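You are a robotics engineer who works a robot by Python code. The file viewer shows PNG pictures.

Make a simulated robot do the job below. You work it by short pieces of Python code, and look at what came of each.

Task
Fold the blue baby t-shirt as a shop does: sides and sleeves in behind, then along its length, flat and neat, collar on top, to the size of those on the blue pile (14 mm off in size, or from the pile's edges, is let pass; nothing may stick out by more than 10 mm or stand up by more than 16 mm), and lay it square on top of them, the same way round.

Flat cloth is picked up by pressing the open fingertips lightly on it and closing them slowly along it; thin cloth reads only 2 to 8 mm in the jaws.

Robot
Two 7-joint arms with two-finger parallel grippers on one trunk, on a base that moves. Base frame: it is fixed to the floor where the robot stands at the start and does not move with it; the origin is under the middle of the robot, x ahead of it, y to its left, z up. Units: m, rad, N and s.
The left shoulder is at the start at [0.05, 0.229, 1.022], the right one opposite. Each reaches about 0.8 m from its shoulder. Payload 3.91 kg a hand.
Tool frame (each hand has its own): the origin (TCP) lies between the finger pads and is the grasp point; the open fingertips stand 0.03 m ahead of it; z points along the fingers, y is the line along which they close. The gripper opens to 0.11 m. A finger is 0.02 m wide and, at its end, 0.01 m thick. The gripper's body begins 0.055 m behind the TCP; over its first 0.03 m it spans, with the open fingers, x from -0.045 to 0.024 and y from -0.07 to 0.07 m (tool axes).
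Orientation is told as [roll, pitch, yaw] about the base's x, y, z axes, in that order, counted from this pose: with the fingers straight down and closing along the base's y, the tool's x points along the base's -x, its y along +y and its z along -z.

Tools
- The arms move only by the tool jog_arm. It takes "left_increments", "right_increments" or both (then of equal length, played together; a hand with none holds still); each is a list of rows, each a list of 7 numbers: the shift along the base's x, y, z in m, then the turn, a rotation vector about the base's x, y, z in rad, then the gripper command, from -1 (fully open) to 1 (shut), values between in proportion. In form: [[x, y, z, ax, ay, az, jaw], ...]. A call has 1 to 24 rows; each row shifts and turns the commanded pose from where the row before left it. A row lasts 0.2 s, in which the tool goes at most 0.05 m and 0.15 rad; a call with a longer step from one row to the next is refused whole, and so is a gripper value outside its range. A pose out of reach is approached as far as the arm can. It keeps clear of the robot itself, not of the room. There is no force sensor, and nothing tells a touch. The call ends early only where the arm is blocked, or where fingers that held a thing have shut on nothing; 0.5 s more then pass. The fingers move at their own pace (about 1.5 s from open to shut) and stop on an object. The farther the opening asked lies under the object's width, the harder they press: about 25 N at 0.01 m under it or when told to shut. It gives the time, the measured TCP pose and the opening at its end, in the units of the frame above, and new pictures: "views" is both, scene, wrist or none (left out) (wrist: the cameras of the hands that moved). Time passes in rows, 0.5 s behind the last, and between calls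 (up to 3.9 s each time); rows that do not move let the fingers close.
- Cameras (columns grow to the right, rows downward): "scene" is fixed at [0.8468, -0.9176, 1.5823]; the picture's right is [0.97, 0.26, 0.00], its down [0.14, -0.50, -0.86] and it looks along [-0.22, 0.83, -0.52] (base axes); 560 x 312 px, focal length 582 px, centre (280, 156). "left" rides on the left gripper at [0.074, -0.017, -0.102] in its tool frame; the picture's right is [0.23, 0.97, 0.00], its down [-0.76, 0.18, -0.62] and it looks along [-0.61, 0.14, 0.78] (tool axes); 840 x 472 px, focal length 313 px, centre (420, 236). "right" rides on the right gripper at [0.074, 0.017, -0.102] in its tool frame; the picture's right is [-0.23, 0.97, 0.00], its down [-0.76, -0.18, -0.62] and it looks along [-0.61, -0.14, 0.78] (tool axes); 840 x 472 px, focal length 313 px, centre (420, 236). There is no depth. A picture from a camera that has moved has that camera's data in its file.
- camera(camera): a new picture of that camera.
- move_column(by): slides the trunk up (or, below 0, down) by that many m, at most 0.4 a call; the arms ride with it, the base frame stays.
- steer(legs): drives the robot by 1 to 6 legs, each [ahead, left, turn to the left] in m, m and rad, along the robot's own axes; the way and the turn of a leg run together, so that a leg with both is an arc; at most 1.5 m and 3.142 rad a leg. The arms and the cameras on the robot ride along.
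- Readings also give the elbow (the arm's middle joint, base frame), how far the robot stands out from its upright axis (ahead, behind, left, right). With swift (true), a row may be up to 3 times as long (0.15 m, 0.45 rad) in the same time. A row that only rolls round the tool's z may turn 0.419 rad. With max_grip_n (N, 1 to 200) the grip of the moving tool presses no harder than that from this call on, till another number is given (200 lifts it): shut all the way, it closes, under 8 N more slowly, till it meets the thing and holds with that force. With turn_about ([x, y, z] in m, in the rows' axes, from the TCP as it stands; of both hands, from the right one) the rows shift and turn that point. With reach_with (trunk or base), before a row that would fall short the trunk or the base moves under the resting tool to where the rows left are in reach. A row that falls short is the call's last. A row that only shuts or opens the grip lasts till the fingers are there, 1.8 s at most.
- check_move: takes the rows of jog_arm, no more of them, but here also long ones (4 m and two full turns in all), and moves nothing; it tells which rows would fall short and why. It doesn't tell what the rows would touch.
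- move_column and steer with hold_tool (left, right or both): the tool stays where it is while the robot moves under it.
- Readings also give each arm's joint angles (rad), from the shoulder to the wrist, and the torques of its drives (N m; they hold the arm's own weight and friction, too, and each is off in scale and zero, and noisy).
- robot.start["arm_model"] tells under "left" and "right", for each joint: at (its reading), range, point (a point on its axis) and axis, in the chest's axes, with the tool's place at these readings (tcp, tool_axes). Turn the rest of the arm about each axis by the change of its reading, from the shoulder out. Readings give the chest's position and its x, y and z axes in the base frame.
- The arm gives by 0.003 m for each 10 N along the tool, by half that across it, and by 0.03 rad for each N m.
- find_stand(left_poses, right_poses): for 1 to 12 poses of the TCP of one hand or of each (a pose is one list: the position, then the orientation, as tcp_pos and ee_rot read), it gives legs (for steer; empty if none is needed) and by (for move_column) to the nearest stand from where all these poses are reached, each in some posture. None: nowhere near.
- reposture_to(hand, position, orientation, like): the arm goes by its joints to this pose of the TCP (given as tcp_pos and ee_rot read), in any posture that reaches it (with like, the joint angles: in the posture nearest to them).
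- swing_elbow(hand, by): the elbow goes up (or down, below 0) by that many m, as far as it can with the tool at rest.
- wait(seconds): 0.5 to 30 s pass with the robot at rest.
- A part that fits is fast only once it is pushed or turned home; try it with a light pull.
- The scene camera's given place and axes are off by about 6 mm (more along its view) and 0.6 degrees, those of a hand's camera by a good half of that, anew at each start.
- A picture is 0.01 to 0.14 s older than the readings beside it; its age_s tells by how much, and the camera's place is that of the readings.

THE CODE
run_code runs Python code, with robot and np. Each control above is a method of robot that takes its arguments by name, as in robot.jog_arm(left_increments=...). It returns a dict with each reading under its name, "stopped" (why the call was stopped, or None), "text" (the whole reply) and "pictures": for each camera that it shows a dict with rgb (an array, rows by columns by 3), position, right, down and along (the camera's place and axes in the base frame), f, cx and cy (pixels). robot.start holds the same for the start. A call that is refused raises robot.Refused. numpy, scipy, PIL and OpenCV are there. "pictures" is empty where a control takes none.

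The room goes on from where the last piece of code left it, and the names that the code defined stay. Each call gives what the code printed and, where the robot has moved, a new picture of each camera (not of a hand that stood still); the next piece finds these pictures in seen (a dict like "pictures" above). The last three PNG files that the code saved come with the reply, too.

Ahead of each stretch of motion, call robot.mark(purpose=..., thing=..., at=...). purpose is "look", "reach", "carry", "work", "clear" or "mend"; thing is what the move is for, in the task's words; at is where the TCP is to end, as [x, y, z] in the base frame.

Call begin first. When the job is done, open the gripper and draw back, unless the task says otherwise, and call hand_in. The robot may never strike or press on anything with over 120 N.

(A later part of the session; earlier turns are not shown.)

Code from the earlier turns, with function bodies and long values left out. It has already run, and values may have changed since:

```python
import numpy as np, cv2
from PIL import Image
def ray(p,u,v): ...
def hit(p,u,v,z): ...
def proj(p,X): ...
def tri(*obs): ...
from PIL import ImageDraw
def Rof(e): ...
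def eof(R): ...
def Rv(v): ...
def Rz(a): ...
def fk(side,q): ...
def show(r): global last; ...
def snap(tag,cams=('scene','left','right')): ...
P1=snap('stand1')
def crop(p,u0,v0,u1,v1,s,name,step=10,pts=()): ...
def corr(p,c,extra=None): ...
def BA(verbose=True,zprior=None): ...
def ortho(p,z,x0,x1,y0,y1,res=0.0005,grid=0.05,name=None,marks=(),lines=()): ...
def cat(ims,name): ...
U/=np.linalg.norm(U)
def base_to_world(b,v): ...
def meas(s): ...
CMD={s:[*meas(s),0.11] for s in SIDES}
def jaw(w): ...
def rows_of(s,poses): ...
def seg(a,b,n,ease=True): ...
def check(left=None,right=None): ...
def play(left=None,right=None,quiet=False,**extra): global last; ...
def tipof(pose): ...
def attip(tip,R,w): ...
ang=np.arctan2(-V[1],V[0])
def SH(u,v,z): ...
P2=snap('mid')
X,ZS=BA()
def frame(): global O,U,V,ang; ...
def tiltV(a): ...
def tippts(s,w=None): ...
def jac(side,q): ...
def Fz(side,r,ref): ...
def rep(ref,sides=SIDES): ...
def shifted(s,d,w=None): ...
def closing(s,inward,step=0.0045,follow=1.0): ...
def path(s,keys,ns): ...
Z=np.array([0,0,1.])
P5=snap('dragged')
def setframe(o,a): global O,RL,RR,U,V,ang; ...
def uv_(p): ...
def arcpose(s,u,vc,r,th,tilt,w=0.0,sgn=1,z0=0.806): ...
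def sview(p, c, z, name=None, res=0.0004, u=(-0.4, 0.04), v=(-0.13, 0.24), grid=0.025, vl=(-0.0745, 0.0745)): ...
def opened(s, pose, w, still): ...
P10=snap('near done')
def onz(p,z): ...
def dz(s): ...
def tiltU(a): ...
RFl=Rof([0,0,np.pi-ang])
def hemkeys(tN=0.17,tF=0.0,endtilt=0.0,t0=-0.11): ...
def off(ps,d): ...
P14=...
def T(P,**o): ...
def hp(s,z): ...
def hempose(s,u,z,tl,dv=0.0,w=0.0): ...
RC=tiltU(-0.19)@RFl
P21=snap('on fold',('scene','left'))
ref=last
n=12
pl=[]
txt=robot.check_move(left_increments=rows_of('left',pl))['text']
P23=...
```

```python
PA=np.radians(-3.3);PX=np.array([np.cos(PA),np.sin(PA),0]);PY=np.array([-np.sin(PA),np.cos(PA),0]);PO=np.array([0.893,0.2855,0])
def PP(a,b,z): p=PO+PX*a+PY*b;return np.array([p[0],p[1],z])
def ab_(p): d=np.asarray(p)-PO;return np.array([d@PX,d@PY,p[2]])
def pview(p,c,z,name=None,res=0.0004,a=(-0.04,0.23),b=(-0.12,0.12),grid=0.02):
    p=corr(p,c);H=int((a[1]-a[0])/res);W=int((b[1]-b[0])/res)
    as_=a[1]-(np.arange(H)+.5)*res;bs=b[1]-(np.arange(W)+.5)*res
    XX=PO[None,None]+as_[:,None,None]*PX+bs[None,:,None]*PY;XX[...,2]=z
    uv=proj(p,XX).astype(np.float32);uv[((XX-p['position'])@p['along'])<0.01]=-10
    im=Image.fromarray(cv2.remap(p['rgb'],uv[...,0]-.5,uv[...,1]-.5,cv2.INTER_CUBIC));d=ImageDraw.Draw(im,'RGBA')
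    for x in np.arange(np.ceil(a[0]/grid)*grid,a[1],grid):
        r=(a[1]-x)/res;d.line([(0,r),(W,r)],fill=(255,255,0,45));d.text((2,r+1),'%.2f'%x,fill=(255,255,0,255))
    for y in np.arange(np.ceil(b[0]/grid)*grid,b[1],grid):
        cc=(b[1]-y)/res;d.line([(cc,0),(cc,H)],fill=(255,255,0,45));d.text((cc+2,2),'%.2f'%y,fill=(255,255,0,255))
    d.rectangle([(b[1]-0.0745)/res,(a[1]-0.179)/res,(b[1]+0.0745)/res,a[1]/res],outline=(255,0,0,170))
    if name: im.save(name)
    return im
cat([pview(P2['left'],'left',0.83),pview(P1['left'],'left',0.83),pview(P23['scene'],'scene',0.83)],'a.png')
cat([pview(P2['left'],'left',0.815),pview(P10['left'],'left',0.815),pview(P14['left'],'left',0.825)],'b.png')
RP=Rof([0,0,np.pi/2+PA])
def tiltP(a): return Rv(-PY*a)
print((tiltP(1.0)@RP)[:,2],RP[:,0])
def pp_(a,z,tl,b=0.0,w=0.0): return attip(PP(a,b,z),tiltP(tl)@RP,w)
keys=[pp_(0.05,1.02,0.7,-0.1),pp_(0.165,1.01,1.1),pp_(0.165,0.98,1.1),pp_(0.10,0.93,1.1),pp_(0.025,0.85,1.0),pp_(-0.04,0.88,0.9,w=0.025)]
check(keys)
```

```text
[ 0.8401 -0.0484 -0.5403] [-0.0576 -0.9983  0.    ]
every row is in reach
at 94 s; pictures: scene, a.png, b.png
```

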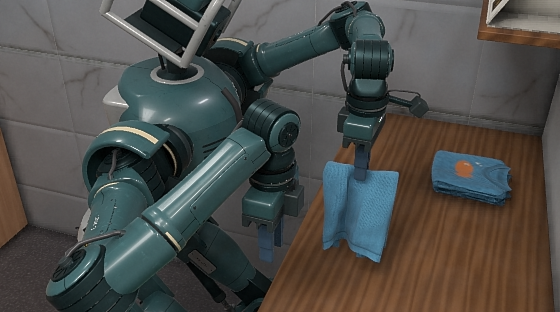

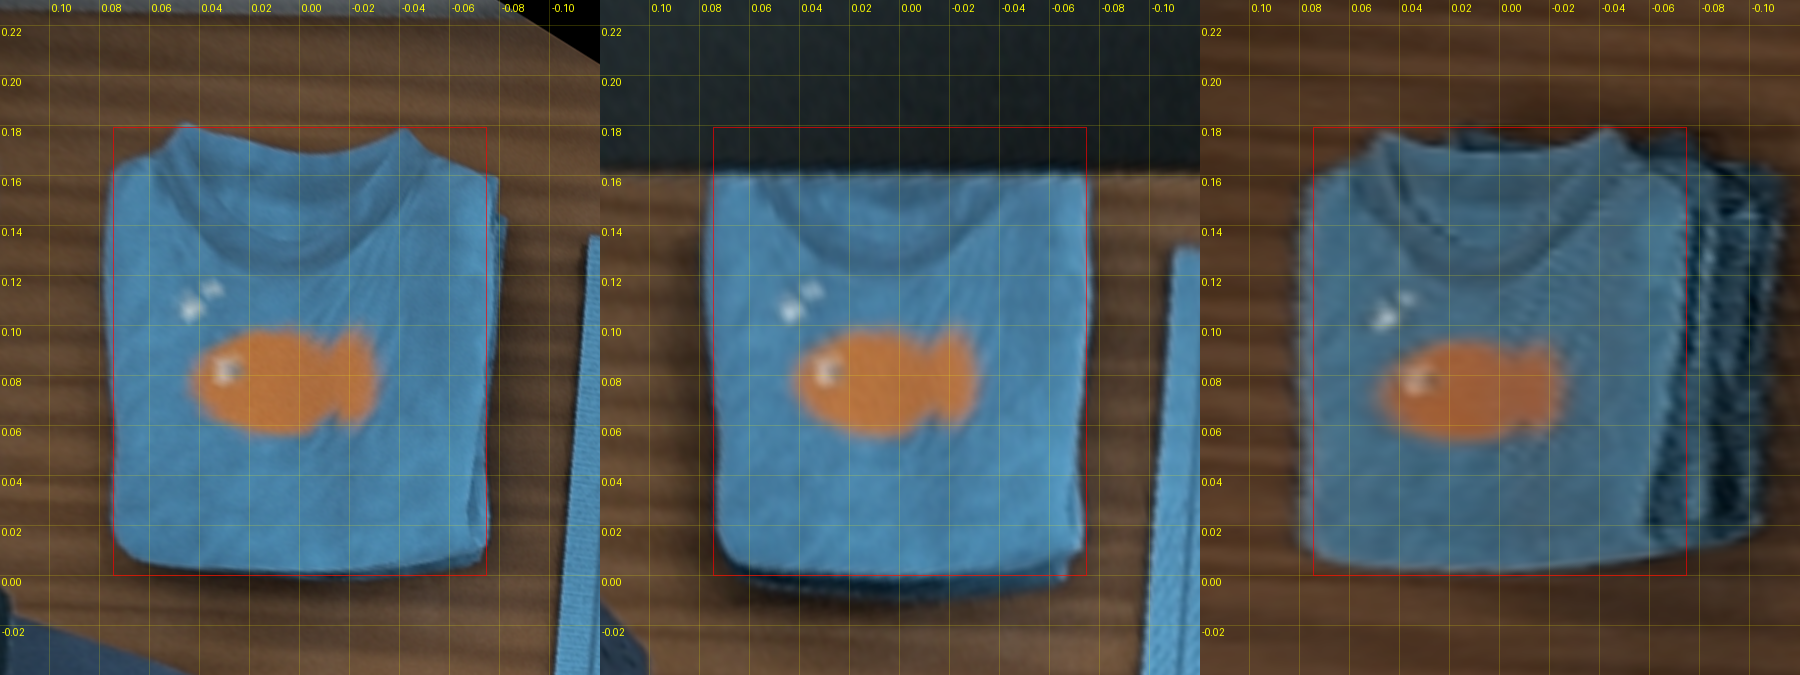

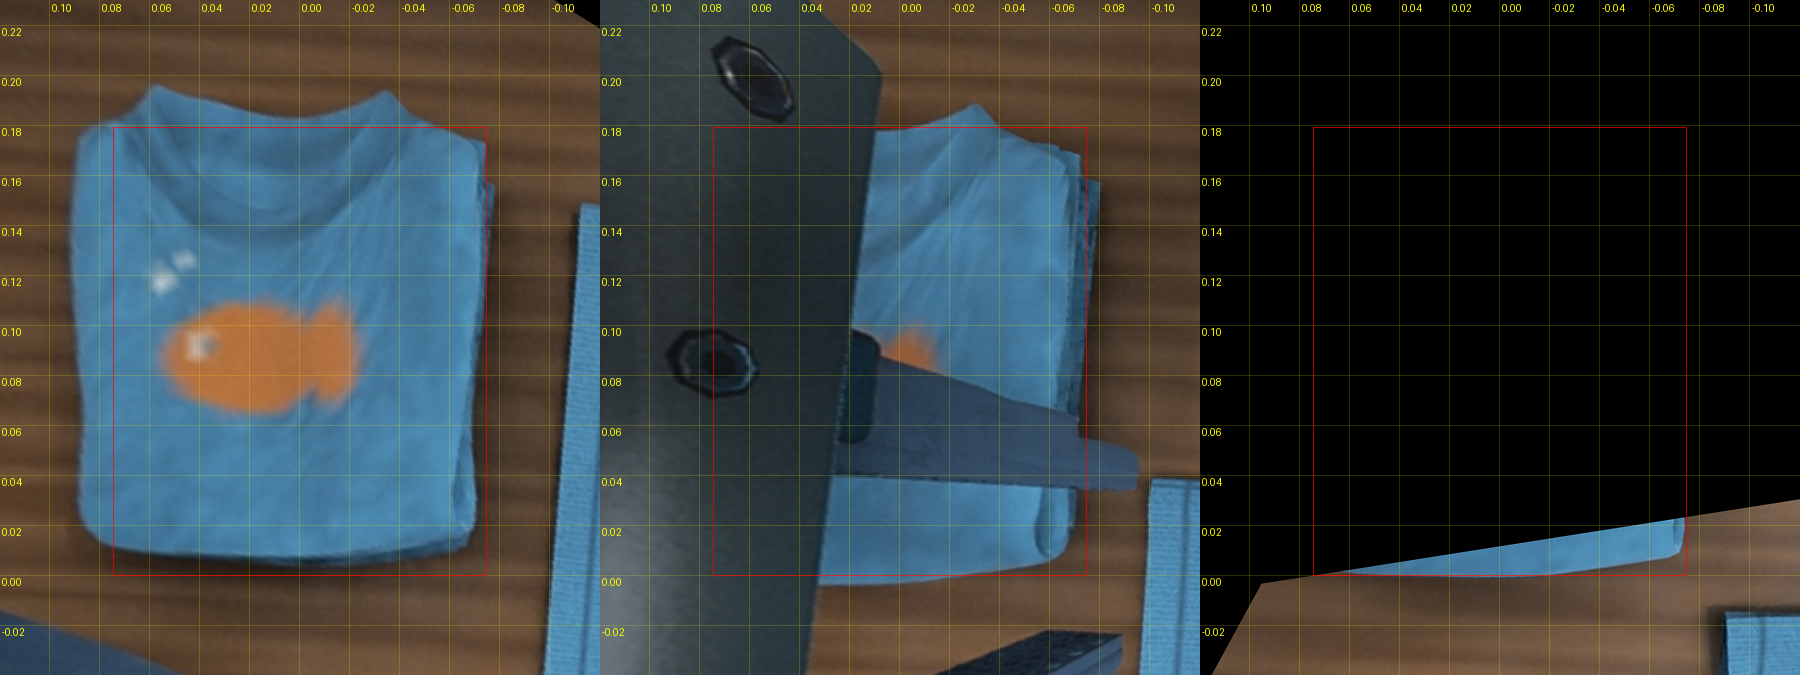

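```python
def hit_plane(p,u,v,p0,n):
    o,d=ray(p,u,v);return o+d*((p0-o)@n)/(d@n)
sc=corr(P23['scene'],'scene');tp=tipof(meas('left'))
for uv in[(378.5,262),(324,250),(360,180),(398,172),(328,162)]: print(uv,uv_(hit_plane(sc,*uv,tp,U)))
def Ryt(yaw,tl): return Rof([0,0,yaw])@Rv([tl,0,0])
print(np.abs(Ryt(np.pi/2+PA,1.0)-tiltP(1.0)@RP).max())
t0=tipof(CMD['left']);t1=PP(0.165,0.0,1.015);y0=np.pi-ang;y1=np.pi/2+PA
n=20;pl=[]
for i in range(1,n+1):
    t=i/n;t=0.4*t+0.6*(3*t*t-2*t**3)
    tip=t0+(t1-t0)*t+Z*0.012*np.sin(np.pi*t)
    pl.append(attip(tip,Ryt(y0+(y1-y0)*t,1.1*t),0.0))
txt=robot.check_move(left_increments=rows_of('left',pl))['text'];print(txt,np.linalg.norm(np.array(rows_of('left',pl))[:,3:6],axis=1).max())
if 'every row' in txt:
    play(pl)
    P24=snap('over pile')
    crop(P24['scene'],380,0,560,220,5,'a.png',10)
```

```text
(378.5, 262) [-0.2648  0.051   0.8151]
(324, 250) [-0.2648 -0.0585  0.8097]
(360, 180) [-0.2648  0.0013  0.9927]
(398, 172) [-0.2648  0.066   1.0257]
(328, 162) [-0.2648 -0.0595  1.0164]
6.245004513516506e-17
every row is in reach 0.12111954018632178
t 98.0 stopped None base [0.3565, 0.0289, -0.061] chest [0.3596, 0.0292, 1.0217] out [0.69, 0.3, 0.53, 0.58]
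left [1.0313, 0.2789, 1.0284] [-1.097, 0.0, 1.515] w 0.0056 elb [0.623, 0.47, 1.124]
   q [2.115, 0.874, -2.044, 1.618, -2.149, 0.756, -0.478] tau [13.26, -3.29, 6.16, -2.83, -0.64, -0.15, 0.16]
right [0.6587, -0.2698, 1.0101] [-0.004, 0.002, -0.1] w 0.028 elb [0.5011, -0.4899, 1.0721]
   q [1.92, 1.194, -1.297, 2.152, -1.103, 1.986, -2.028] tau [5.14, -4.35, 6.77, -3.27, 0.04, 0.14, 0.02]
left meas-cmd [ 0.0003  0.0014 -0.0002] [0.    0.003 0.002]
at 99 s; pictures: scene, left, a.png
```

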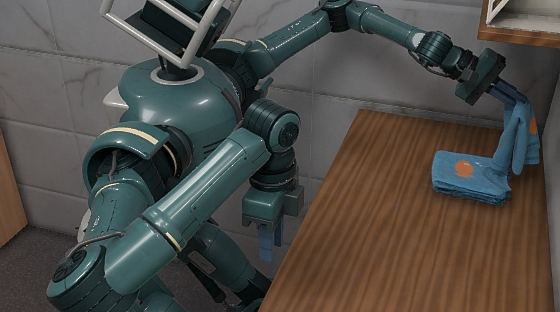

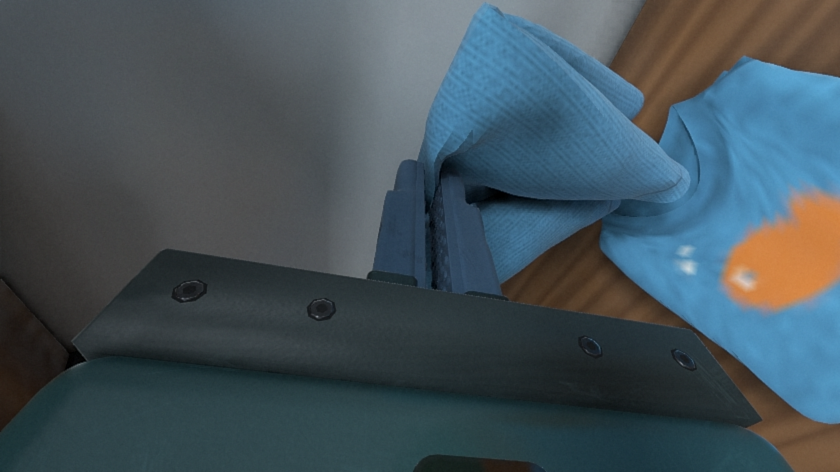

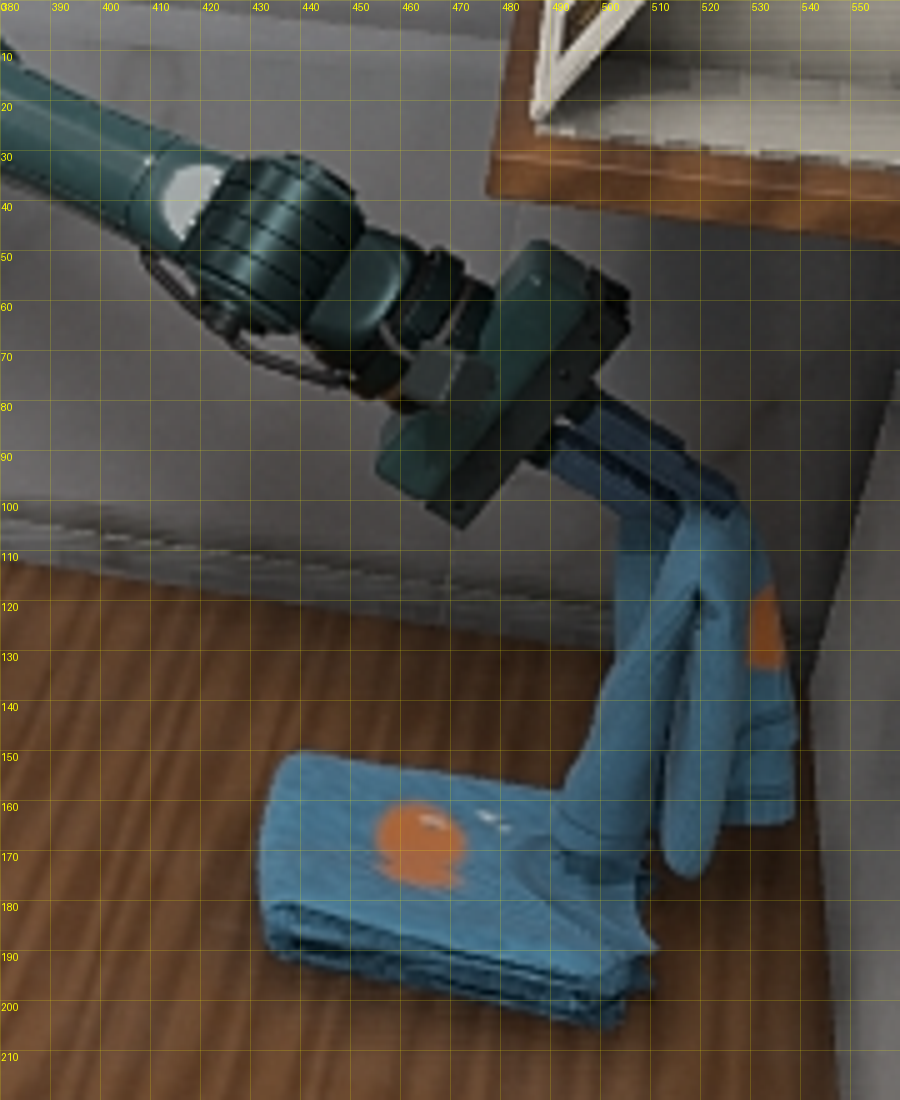

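```python
sc=corr(P24['scene'],'scene');lc=corr(P24['left'],'left')
def T2(P,**o):
    Xx,e=tri(*[(corr(P[c],c),*uv) for c,uv in o.items()]);return ab_(Xx).round(4),np.round(e,4)
print('hem corner',T2(P24,left=(686,180),scene=(495,172)))
print('shoulder',T2(P24,left=(642,100),scene=(517,175)))
print('fold corner',T2(P24,left=(487,5),scene=(519,103)))
print('eye',T2(P24,left=(743,279),scene=(466.5,164)),ab_(X['eye']))
print('b1',T2(P24,left=(688,267),scene=(477.5,163)),ab_(X['b1']))
o,d1=ray(sc,477.3,38.7);_,d2=ray(sc,560,48.3);nn=np.cross(d1,d2)
for uv in[(0,277),(70,350),(78,348)]:
    print(uv,'on end plane',hit_plane(lc,*uv,o,nn),'on wall',hit_plane(lc,*uv,PP(0.262,0,0),PX))
crop(P24['left'],400,0,840,330,4,'a.png',20)
im=crop(P24['left'],0,230,200,472,4,None,20);Image.fromarray(np.clip(np.array(im)*2.5,0,255).astype('uint8')).save('b.png')
```

```text
hem corner (array([ 0.1343, -0.0129,  0.8478]), array([0.0054, 0.0054]))
shoulder (array([ 0.1774, -0.0451,  0.8681]), array([0.0052, 0.0052]))
fold corner (array([ 0.1422, -0.0673,  1.0409]), array([0.0118, 0.0118]))
eye (array([0.0747, 0.0208, 0.8379]), array([0.0025, 0.0025])) [0.0779 0.0258 0.835 ]
b1 (array([0.0988, 0.0349, 0.8366]), array([0.0029, 0.0029])) [0.1018 0.0391 0.8355]
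(0, 277) on end plane [1.0381 0.2844 1.1469] on wall [1.1609 0.381  1.2194]
(70, 350) on end plane [1.0288 0.3061 1.1395] on wall [1.1655 0.4608 1.2172]
(78, 348) on end plane [1.0305 0.3079 1.1388] on wall [1.1655 0.4605 1.2128]
at 99 s; pictures: a.png, b.png
```

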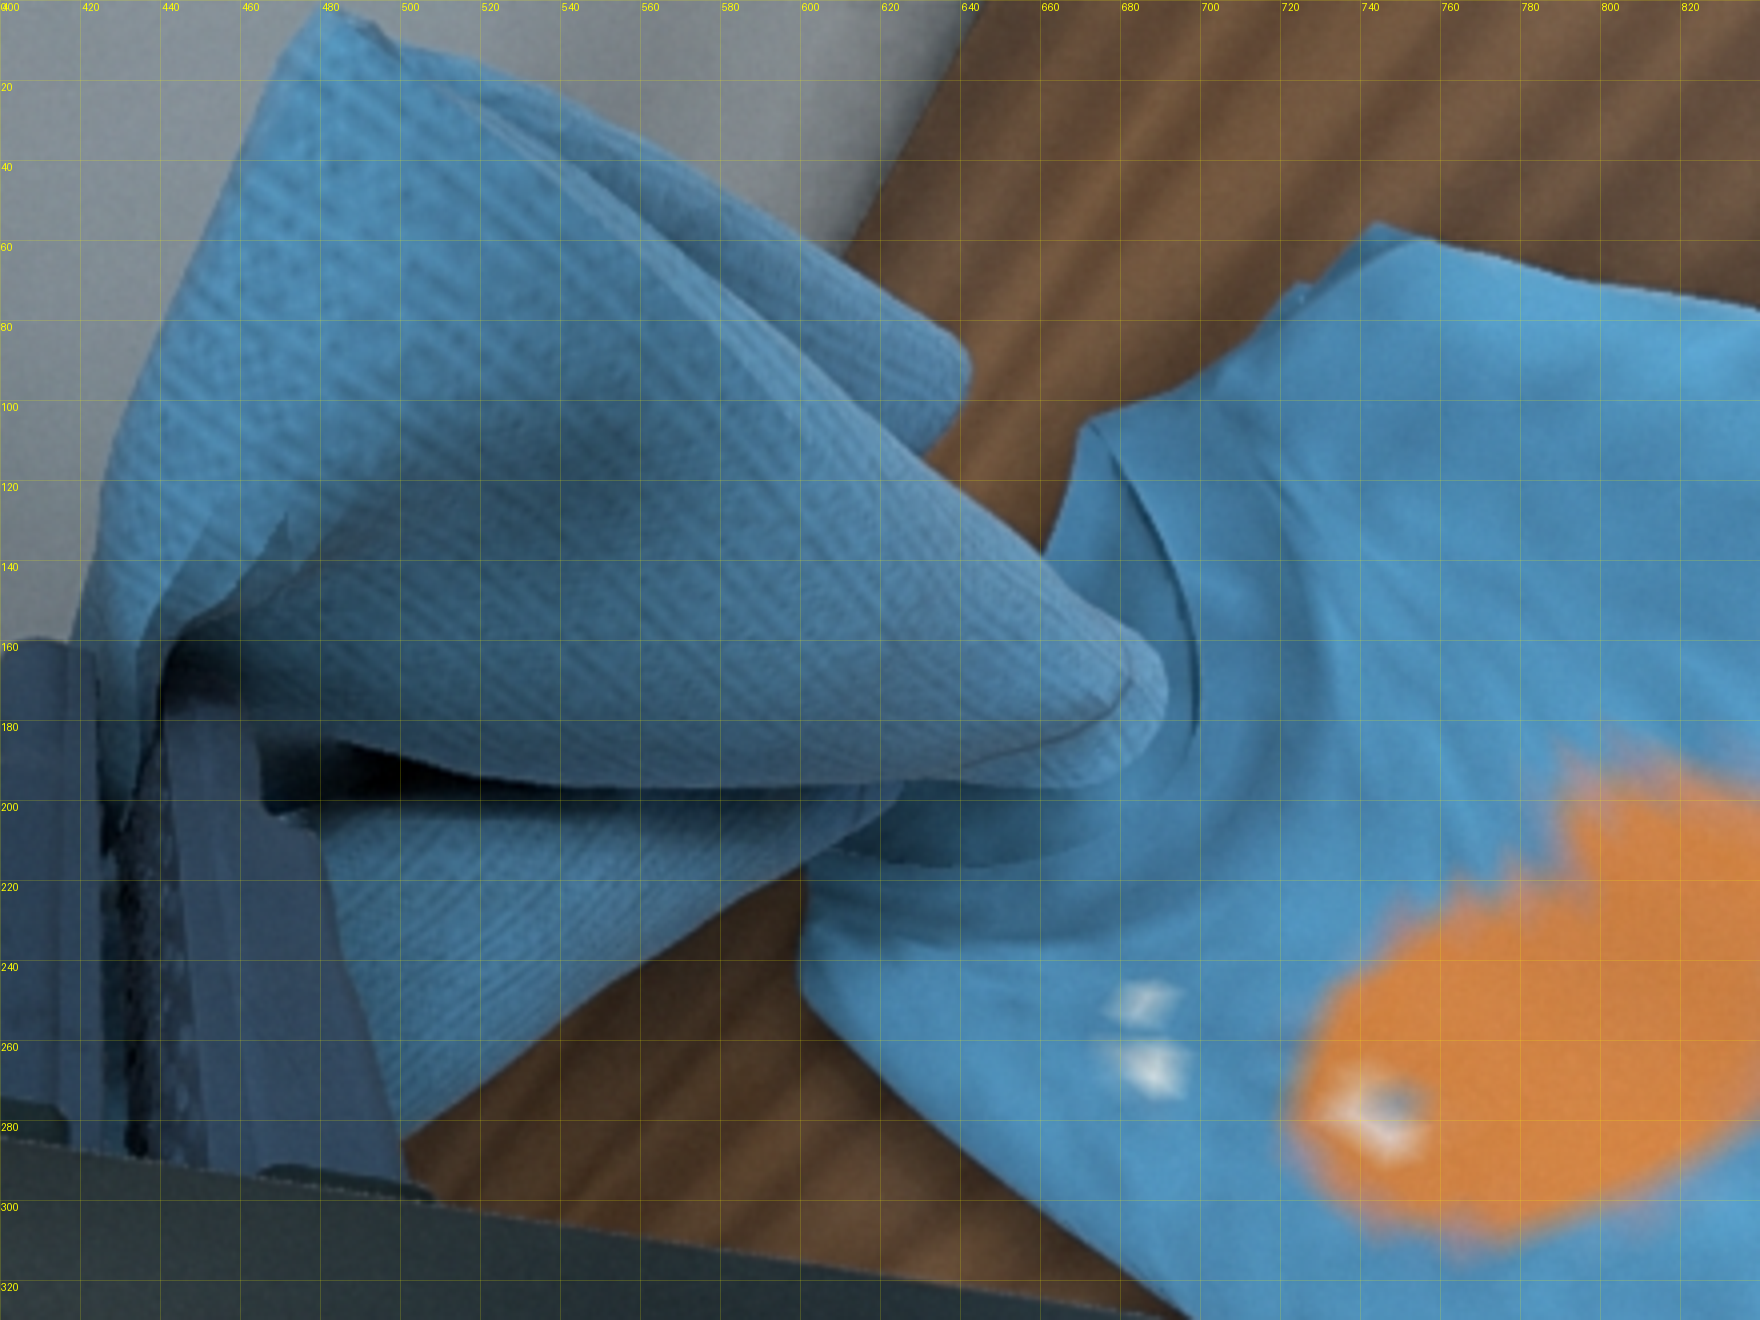

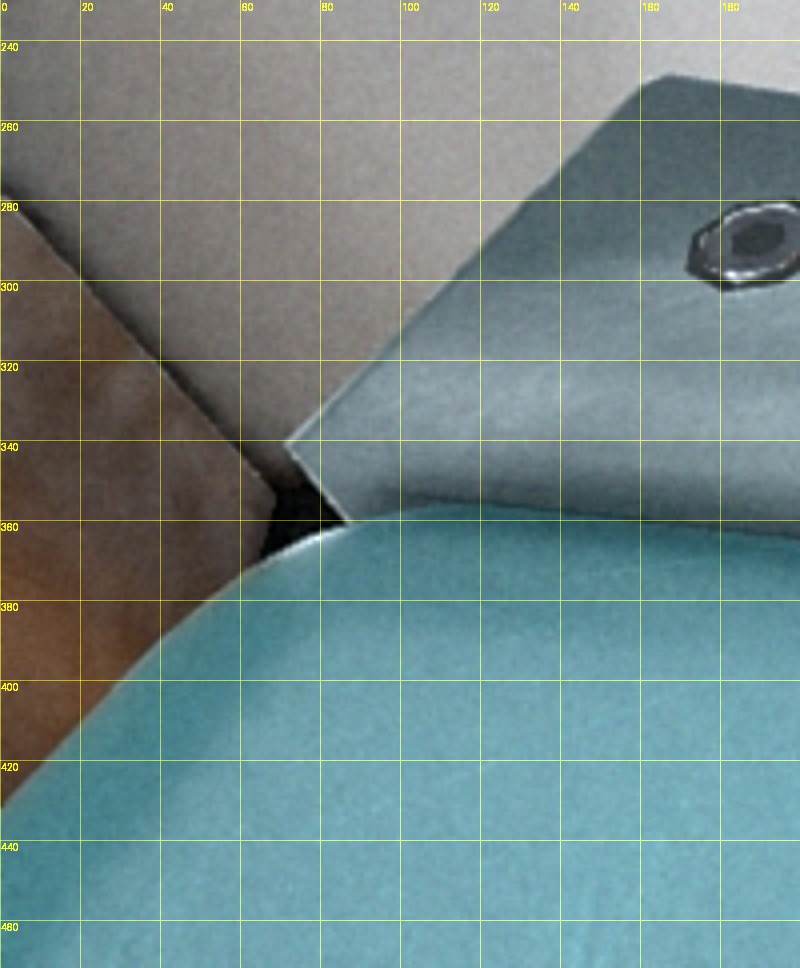

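```python
for nm,P,c,uv in[('P2 left knee',P2,'left',(593,67)),('P2 right knee',P2,'right',(329,137)),('P5 left',P5,'left',(619,83)),('P5 right',P5,'right',(334,175))]:
    for z in(0.39,0.45):
        p=hit(corr(P[c],c),*uv,z);print(nm,z,Rz(0.063)@(p-[0.1815,0.0404,0]))
B0=np.array([0.3596,0.0295,-0.061])
def emu(ps,B):
    Rr=Rz(B0[2]-B[2]);return [[np.r_[B0[:2],0]+Rr@(p[0]-np.r_[B[:2],0]),Rr@p[1],p[2]] for p in ps]
RO={'left':Rof([0,0,-np.pi/2+PA]),'right':Rof([0,0,np.pi/2+PA])}   # cameras outward
SG={'left':1,'right':-1}
def two(s,a,b,z,tl,w=0.0,half=0.05,splay=0.08):
    return attip(PP(a,b+SG[s]*half,z),tiltP(tl)@Rv(-PX*SG[s]*splay)@RO[s],w)
print(RO['left'][:,0],two('left',0,0,0,0)[1][:,2],ab_([0.84,0.08,0]))
b0=-0.205
def plan(s): return [two(s,-0.05,b0,0.88,-0.25,0.04),two(s,-0.05,b0,0.80,-0.25,0.04),two(s,-0.14,b0,1.0,0.0),two(s,-0.05,-0.1,1.02,0.6),two(s,0.18,0,1.01,0.95),two(s,0.11,0,0.93,1.0),two(s,0.03,0,0.85,1.0),two(s,-0.03,0,0.88,0.9,0.03)]
preL=[attip([0.75,0.2,1.0],Rof([0,0,y]),0) for y in(1.5,3.0,4.5)]
preR=[attip([0.68,-0.25,0.98],Rof([0,0,y]),0) for y in(-1.6,-3.1,-4.6)]
for B in[(0.3596,0.0295,-0.061),(0.34,0.06,0.12),(0.34,0.05,0.2),(0.34,0.1,0.1),(0.36,0.16,-0.061)]:
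    B=np.array(B);print(B)
    try: check(preL+emu(plan('left'),B),preR+emu(plan('right'),B))
    except robot.Refused as e: print(e)
```

```text
P2 left knee 0.39 [0.2075 0.1898 0.39  ]
P2 left knee 0.45 [0.238 0.183 0.45 ]
P2 right knee 0.39 [ 0.2089 -0.1857  0.39  ]
P2 right knee 0.45 [ 0.2326 -0.1687  0.45  ]
P5 left 0.39 [0.2026 0.1874 0.39  ]
P5 left 0.45 [0.2345 0.1797 0.45  ]
P5 right 0.39 [ 0.2066 -0.198   0.39  ]
P5 right 0.45 [ 0.2287 -0.1735  0.45  ]
[0.0576 0.9983 0.    ] [-0.0046 -0.0798 -0.9968] [-0.0411 -0.2082  0.    ]
[ 0.3596  0.0295 -0.061 ]
right hand would fall short: row 8, 9, 10, 11 (row 8: the arm would meet the robot's body; short by 0.157 m and 0.227 rad; no clear posture reaches the last pose from here; it does with the base 0.071 m ahead and 0.071 to the left; it does with the tool turned by [0.122, 0.175, 0.157] rad about the base axes; with reach_with the robot looks for a place from which the rows are in reach)
[0.34 0.06 0.12]
right hand would fall short: row 8, 10 (row 8: joint 2 at its end (1 is at the shoulder); short by 0.011 m and 0.017 rad; another posture of the arm reaches the last pose; with reach_with the robot looks for a place from which the rows are in reach)
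[0.34 0.05 0.2 ]
right hand would fall short: row 10, 11 (row 10: joint 5, 7 at its end (1 is at the shoulder); short by 0.029 m and 0.017 rad; another posture of the arm reaches the last pose; with reach_with the robot looks for a place from which the rows are in reach)
[0.34 0.1  0.1 ]
right hand would fall short: row 10 (row 10: joint 5, 7 at its end (1 is at the shoulder); short by 0.011 m and 0.017 rad; another posture of the arm reaches the last pose; with reach_with the robot looks for a place from which the rows are in reach)
[ 0.36   0.16  -0.061]
every row is in reach
at 100 s; pictures: scene
```

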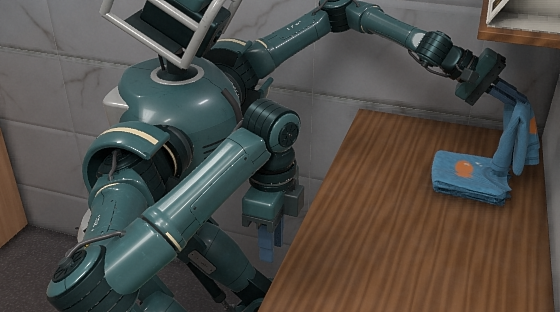

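```python
RI={'left':Rof([0,0,np.pi/2+PA]),'right':Rof([0,0,-np.pi/2+PA])}   # cameras inward
def two(s,a,b,z,tl,w=0.0,half=0.052,sp=(0.15,0.6),RR_=RI):
    return attip(PP(a,b+SG[s]*half,z),tiltP(tl)@Rv(-PX*SG[s]*sp[s=='right'])@RR_[s],w)
def plan(s,**k): return [two(s,-0.06,b0,0.88,-0.2,0.04,**k),two(s,-0.06,b0,0.805,-0.2,0.04,**k),two(s,-0.14,b0,1.0,0.0,**k),two(s,-0.03,-0.1,1.02,0.6,**k),two(s,0.175,0,1.01,1.05,**k),two(s,0.11,0,0.93,1.05,**k),two(s,0.03,0,0.85,1.0,**k),two(s,-0.03,0,0.88,0.9,0.03,**k)]
preL=[attip([0.75,0.2,1.0],Rof([0,0,1.5]),0)]
preR=[attip([0.68,-0.2,0.98],Rof([0,0,-1.6]),0)]
for B in[(0.3596,0.0295,-0.061),(0.385,0.06,-0.03)]:
  for sp in[(0.15,0.6),(0.25,0.6),(0.2,0.7),(0.3,0.5)]:
    B=np.array(B);print(B,sp)
    try: check(preL+emu(plan('left',sp=sp),B),preR+emu(plan('right',sp=sp),B))
    except robot.Refused as e: print(e)
```

```text
[ 0.3596  0.0295 -0.061 ] (0.15, 0.6)
every row is in reach
[ 0.3596  0.0295 -0.061 ] (0.25, 0.6)
every row is in reach
[ 0.3596  0.0295 -0.061 ] (0.2, 0.7)
every row is in reach
[ 0.3596  0.0295 -0.061 ] (0.3, 0.5)
every row is in reach
[ 0.385  0.06  -0.03 ] (0.15, 0.6)
every row is in reach
[ 0.385  0.06  -0.03 ] (0.25, 0.6)
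every row is in reach
[ 0.385  0.06  -0.03 ] (0.2, 0.7)
every row is in reach
[ 0.385  0.06  -0.03 ] (0.3, 0.5)
every row is in reach
at 100 s; pictures: scene
```

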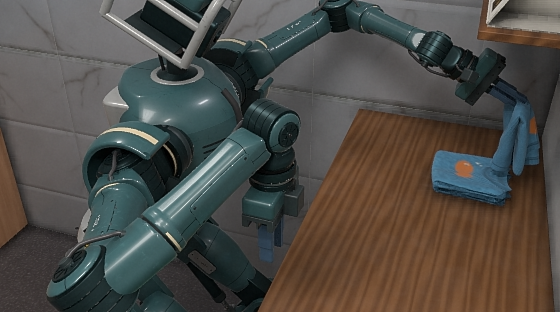

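```python
robot.mark(purpose='mend',thing='folded blue baby t-shirt (curled in one hand; set it down to take it by both corners)',at=[float(x) for x in PP(-0.05,b0,0.85)])
t0=tipof(CMD['left']);t1=PP(-0.205,b0,1.005)
n=18;pl=[]
for i in range(1,n+1):
    t=i/n;t=0.4*t+0.6*(3*t*t-2*t**3)
    tip=t0+(t1-t0)*t+Z*0.022*np.sin(np.pi*t)
    tl=1.1+(-0.3-1.1)*t**1.5
    pl.append(attip(tip,Ryt(y1,tl),0.0))
wr_=np.array([p[0]-0.19*p[1][:,2] for p in pl]);print(wr_[::2].round(3))
txt=robot.check_move(left_increments=rows_of('left',pl))['text'];print(txt,np.linalg.norm(np.array(rows_of('left',pl))[:,3:6],axis=1).max())
if 'every row' in txt:
    play(pl)
    P25=snap('hang back')
    crop(P25['scene'],260,60,460,260,5,'a.png',10)
```

```text
[[0.852 0.282 1.118]
 [0.825 0.267 1.131]
 [0.793 0.245 1.155]
 [0.764 0.22  1.184]
 [0.742 0.192 1.213]
 [0.732 0.163 1.233]
 [0.731 0.136 1.239]
 [0.735 0.112 1.233]
 [0.74  0.095 1.221]]
every row is in reach 0.11801978829582037
t 104.8 stopped None base [0.3566, 0.0289, -0.061] chest [0.3595, 0.0293, 1.0212] out [0.43, 0.3, 0.42, 0.58]
left [0.6861, 0.0935, 1.0326] [0.302, 0.002, 1.515] w 0.0053 elb [0.644, 0.3752, 1.2041]
   q [2.295, 0.504, -1.805, 1.813, -0.646, 1.662, -0.323] tau [10.97, -0.63, 3.93, -4.11, 0.32, 0.23, 0.06]
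right [0.6587, -0.2697, 1.0103] [-0.004, 0.002, -0.1] w 0.028 elb [0.5011, -0.4899, 1.0721]
   q [1.922, 1.194, -1.297, 2.15, -1.101, 1.986, -2.028] tau [4.98, -2.8, 6.51, -2.78, 0.02, -0.05, -0.01]
left meas-cmd [ 0.0007  0.0014 -0.0011] [-0.002  0.002  0.002]
at 106 s; pictures: scene, left, a.png
```

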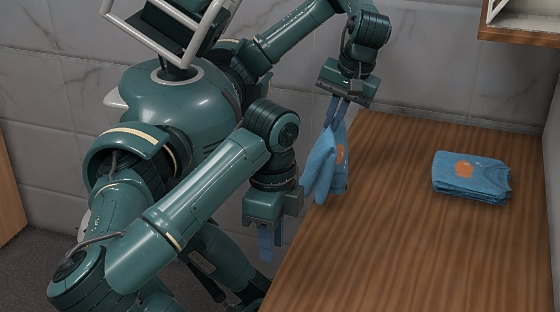

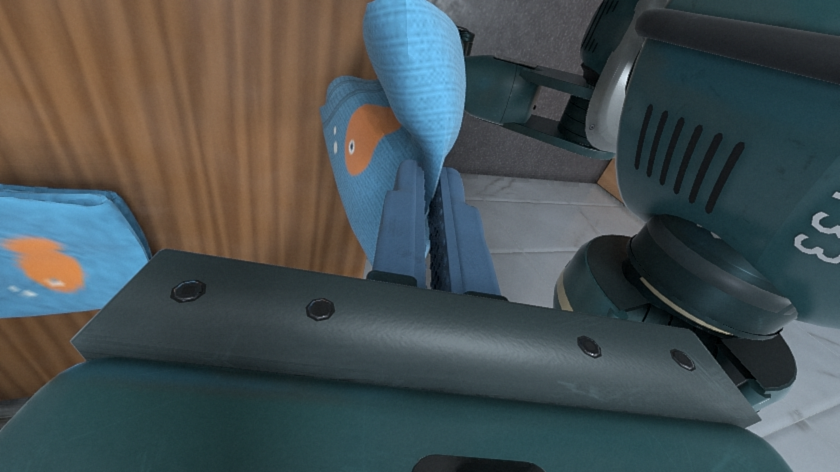

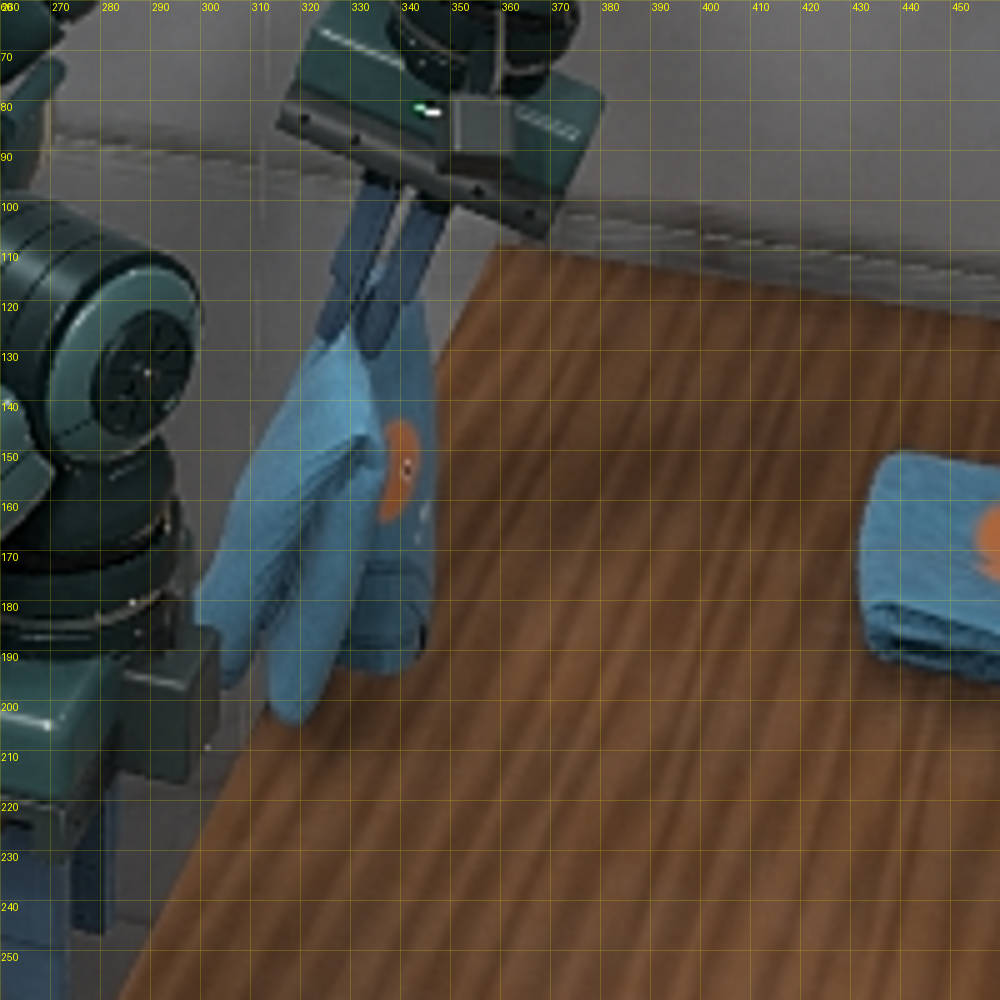

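```python
from scipy.interpolate import PchipInterpolator
def spl(keys,n,ease=0.4):
    keys=np.array(keys,float);d=np.r_[0,np.cumsum(np.linalg.norm(np.diff(keys[:,:2],axis=0),axis=1))];f=PchipInterpolator(d/d[-1],keys)
    t=np.arange(1,n+1)/n;t=(1-ease)*t+ease*(3*t*t-2*t**3);return f(t)
K=spl([(-0.205,1.005,-0.3),(-0.202,0.978,-0.32),(-0.172,0.95,-0.38),(-0.11,0.895,-0.55),(-0.065,0.845,-0.68),(-0.048,0.822,-0.7)],16)
pl=[attip(PP(a,b0,z),Ryt(y1,tl),0.0) for a,z,tl in K]
txt=robot.check_move(left_increments=rows_of('left',pl))['text'];print(txt)
if 'every row' in txt:
    play(pl)
    P26=snap('set down')
    crop(P26['scene'],290,130,460,280,6,'a.png',10)
```

```text
every row is in reach
t 110.6 stopped None base [0.3565, 0.0289, -0.061] chest [0.3595, 0.0293, 1.0216] out [0.67, 0.3, 0.31, 0.58]
left [0.8523, 0.083, 0.8452] [0.7, 0.002, 1.515] w 0.0053 elb [0.733, 0.247, 1.0439]
   q [1.67, 0.094, -1.984, 0.771, -0.791, 1.936, -0.913] tau [16.47, -0.17, 3.3, -2.93, 0.37, 0.81, 0.12]
right [0.6586, -0.2698, 1.0101] [-0.004, 0.002, -0.1] w 0.028 elb [0.5011, -0.4899, 1.0721]
   q [1.92, 1.194, -1.297, 2.15, -1.103, 1.986, -2.028] tau [5.14, -3.54, 6.67, -3.31, 0.08, 0.09, 0.06]
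left meas-cmd [-0.0003  0.0005  0.0003] [-0.002  0.     0.002]
at 111 s; pictures: scene, left, a.png
```

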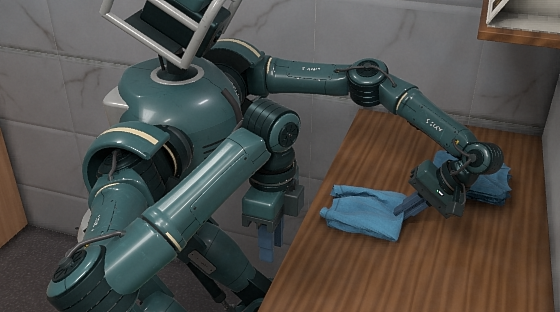

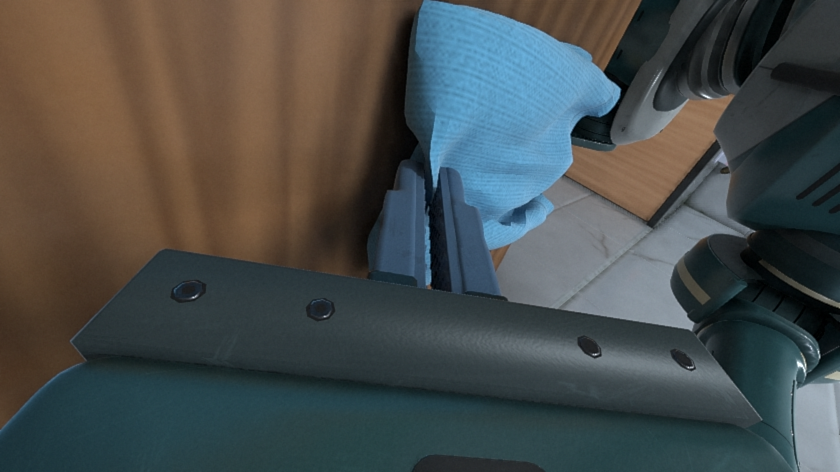

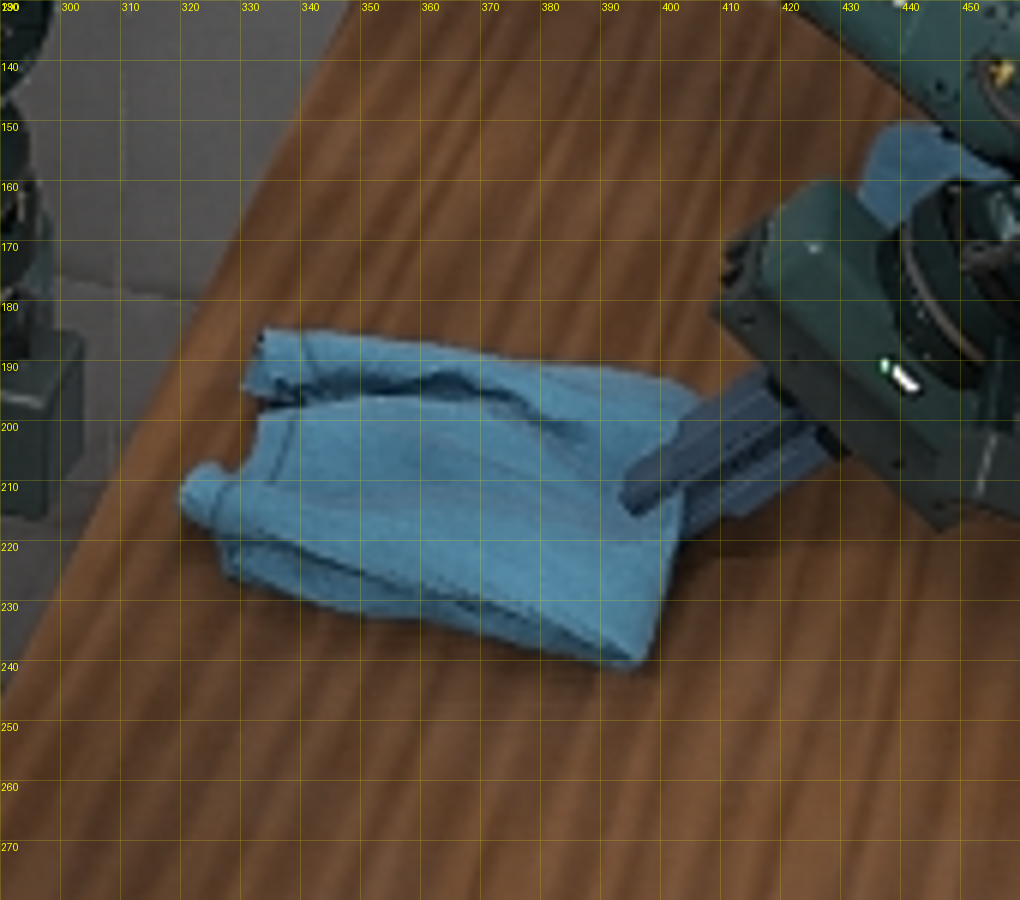

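```python
ol=opened('left',shifted('left',-Z*0.003),0.026,PX);ol[0]=ol[0]+PX*0.003
wl=[ol[0]+PX*0.035+Z*0.016,ol[1],0.026]
hv=two('left',-0.07,b0+0.0,0.95,0.05,0.04,sp=(0.22,0.6))
pl=path('left',[ol,wl,hv],[3,3,8])
txt=robot.check_move(left_increments=rows_of('left',pl))['text'];print(txt)
if 'every row' in txt:
    play(pl)
    P27=snap('released')
    crop(P27['scene'],290,150,440,260,8,'a.png',10)
    cat([pview(P27['left'],'left',0.822,a=(-0.25,0.02),b=(-0.32,-0.08)),pview(P27['scene'],'scene',0.818,a=(-0.25,0.02),b=(-0.32,-0.08))],'b.png')
```

```text
left hand would fall short: row 6 (row 6: joint 6 at its end (1 is at the shoulder); short by 0.007 m and 0.0 rad; another posture of the arm reaches the last pose; with reach_with the robot looks for a place from which the rows are in reach)
at 111 s; pictures: scene
```

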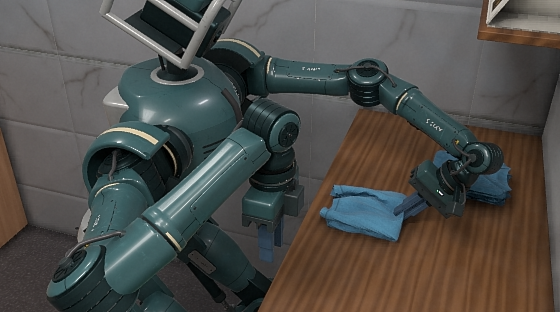

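```python
wl=attip(tipof(ol)+PX*0.04+Z*0.014,Ryt(y1,-0.5),0.026)
pl=path('left',[ol,wl,hv],[3,4,8])
txt=robot.check_move(left_increments=rows_of('left',pl))['text'];print(txt)
if 'every row' in txt:
    play(pl)
    P27=snap('released')
    crop(P27['scene'],290,150,440,260,8,'a.png',10)
    cat([pview(P27['left'],'left',0.822,a=(-0.25,0.02),b=(-0.32,-0.08)),pview(P27['scene'],'scene',0.818,a=(-0.25,0.02),b=(-0.32,-0.08))],'b.png')
```

```text
every row is in reach
t 114.0 stopped None base [0.3565, 0.0289, -0.061] chest [0.3595, 0.0294, 1.0217] out [0.5, 0.3, 0.49, 0.58]
left [0.8132, 0.145, 0.9797] [-0.048, 0.223, 1.499] w 0.0403 elb [0.637, 0.4349, 1.1579]
   q [2.19, 0.73, -1.92, 1.78, -1.025, 1.354, -0.618] tau [11.77, -2.17, 5.29, -3.62, 0.07, -0.04, 0.09]
right [0.6586, -0.2696, 1.0102] [-0.004, 0.002, -0.1] w 0.028 elb [0.5011, -0.4899, 1.0721]
   q [1.92, 1.194, -1.297, 2.152, -1.103, 1.986, -2.028] tau [5.19, -3.44, 6.72, -3.2, 0.07, 0.09, 0.07]
left meas-cmd [-0.      0.0016  0.0005] [-0.003  0.003 -0.004]
at 114 s; pictures: scene, left, a.png, b.png
```

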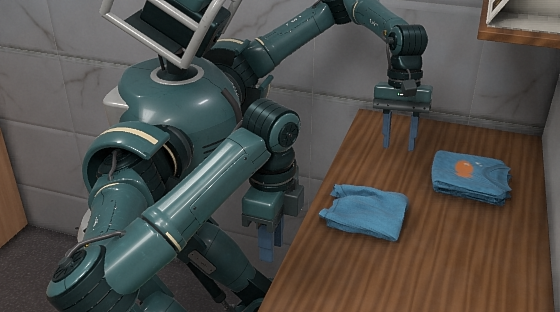

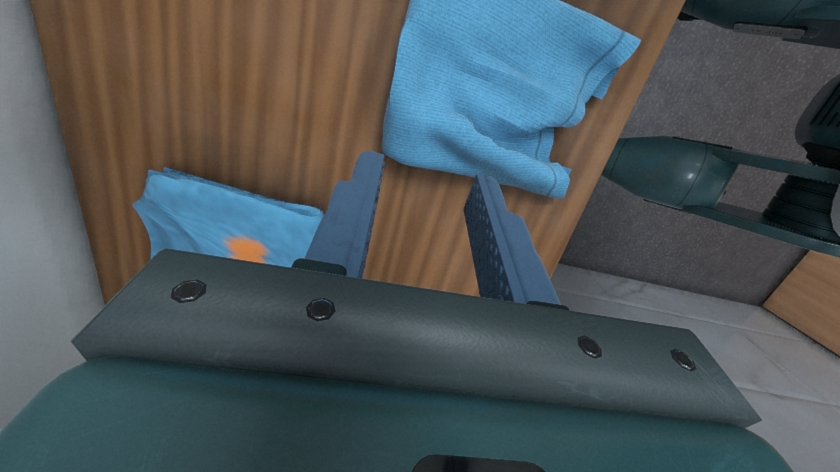

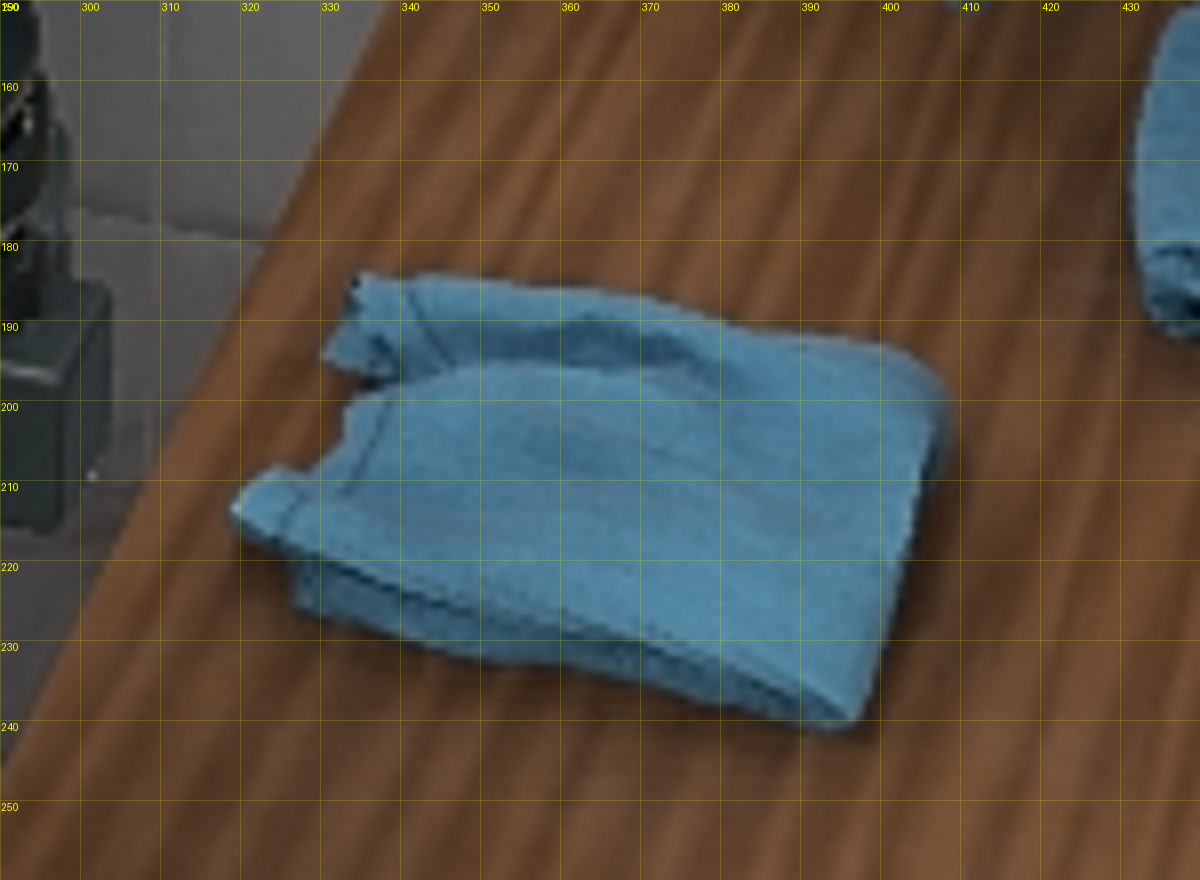

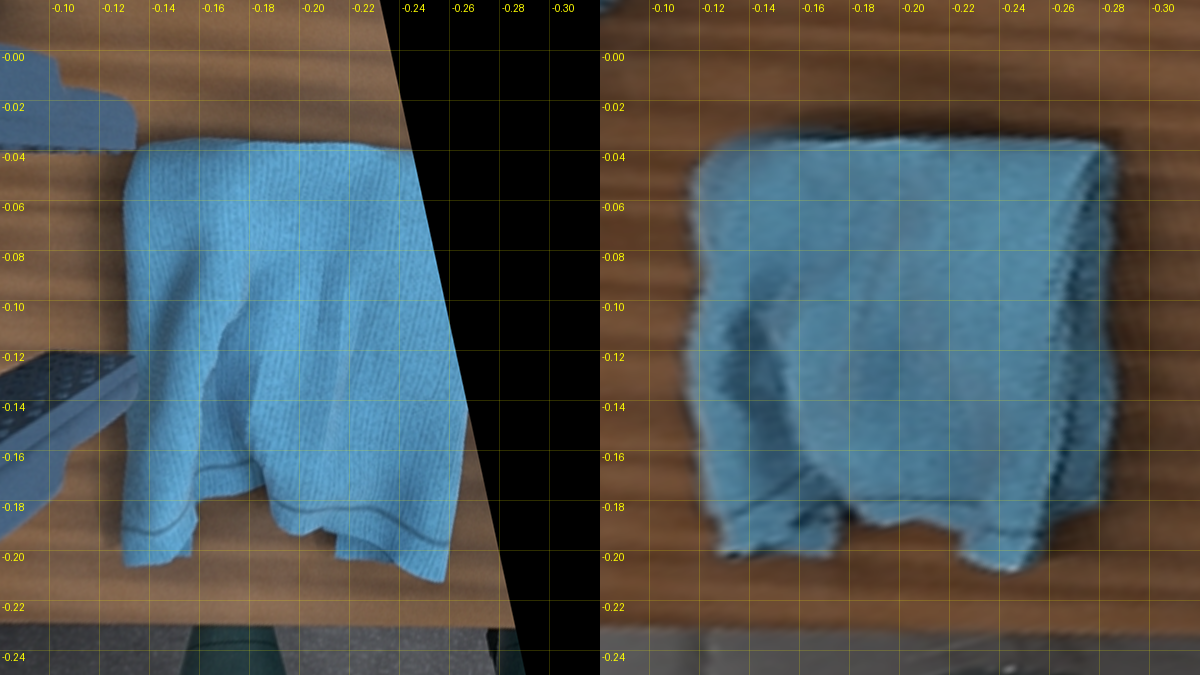

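```python
crop(P27['left'],370,0,660,220,5,'a.png',20)
SP=(0.22,0.6)
robot.mark(purpose='reach',thing='folded blue baby t-shirt (both corners of the fold)',at=[float(x) for x in PP(-0.047,-0.205,0.83)])
hr=two('right',-0.06,-0.215,0.90,-0.1,0.04,sp=SP)
pr=seg(CMD['right'],hr,16)
txt=robot.check_move(right_increments=rows_of('right',pr))['text'];print(txt,np.linalg.norm(np.array(rows_of('right',pr))[:,3:6],axis=1).max())
if 'every row' in txt:
    play(right=pr)
    P28=snap('right in')
    crop(P28['right'],130,0,560,300,3,'b.png',20)
    pview(P28['right'],'right',0.818,'c.png',a=(-0.25,0.02),b=(-0.32,-0.08))
```

```text
every row is in reach 0.128491642927919
t 117.7 stopped None base [0.3565, 0.0289, -0.061] chest [0.3595, 0.0292, 1.0222] out [0.52, 0.3, 0.49, 0.42]
left [0.8135, 0.1445, 0.9796] [-0.047, 0.222, 1.5] w 0.0403 elb [0.6381, 0.4353, 1.1578]
   q [2.189, 0.728, -1.92, 1.778, -1.025, 1.354, -0.62] tau [11.67, -1.52, 5.1, -3.53, 0.07, 0.0, 0.12]
right [0.8182, 0.0057, 0.9249] [-0.121, 0.6, -1.695] w 0.0399 elb [0.6649, -0.354, 1.0571]
   q [1.695, 0.515, -1.555, 1.63, -1.094, 1.143, -0.492] tau [10.01, -0.91, 10.0, -1.6, 0.25, -0.38, 0.0]
right meas-cmd [-0.001   0.0004  0.0003] [ 0.003 -0.     0.002]
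at 118 s; pictures: scene, right, a.png, b.png, c.png
```

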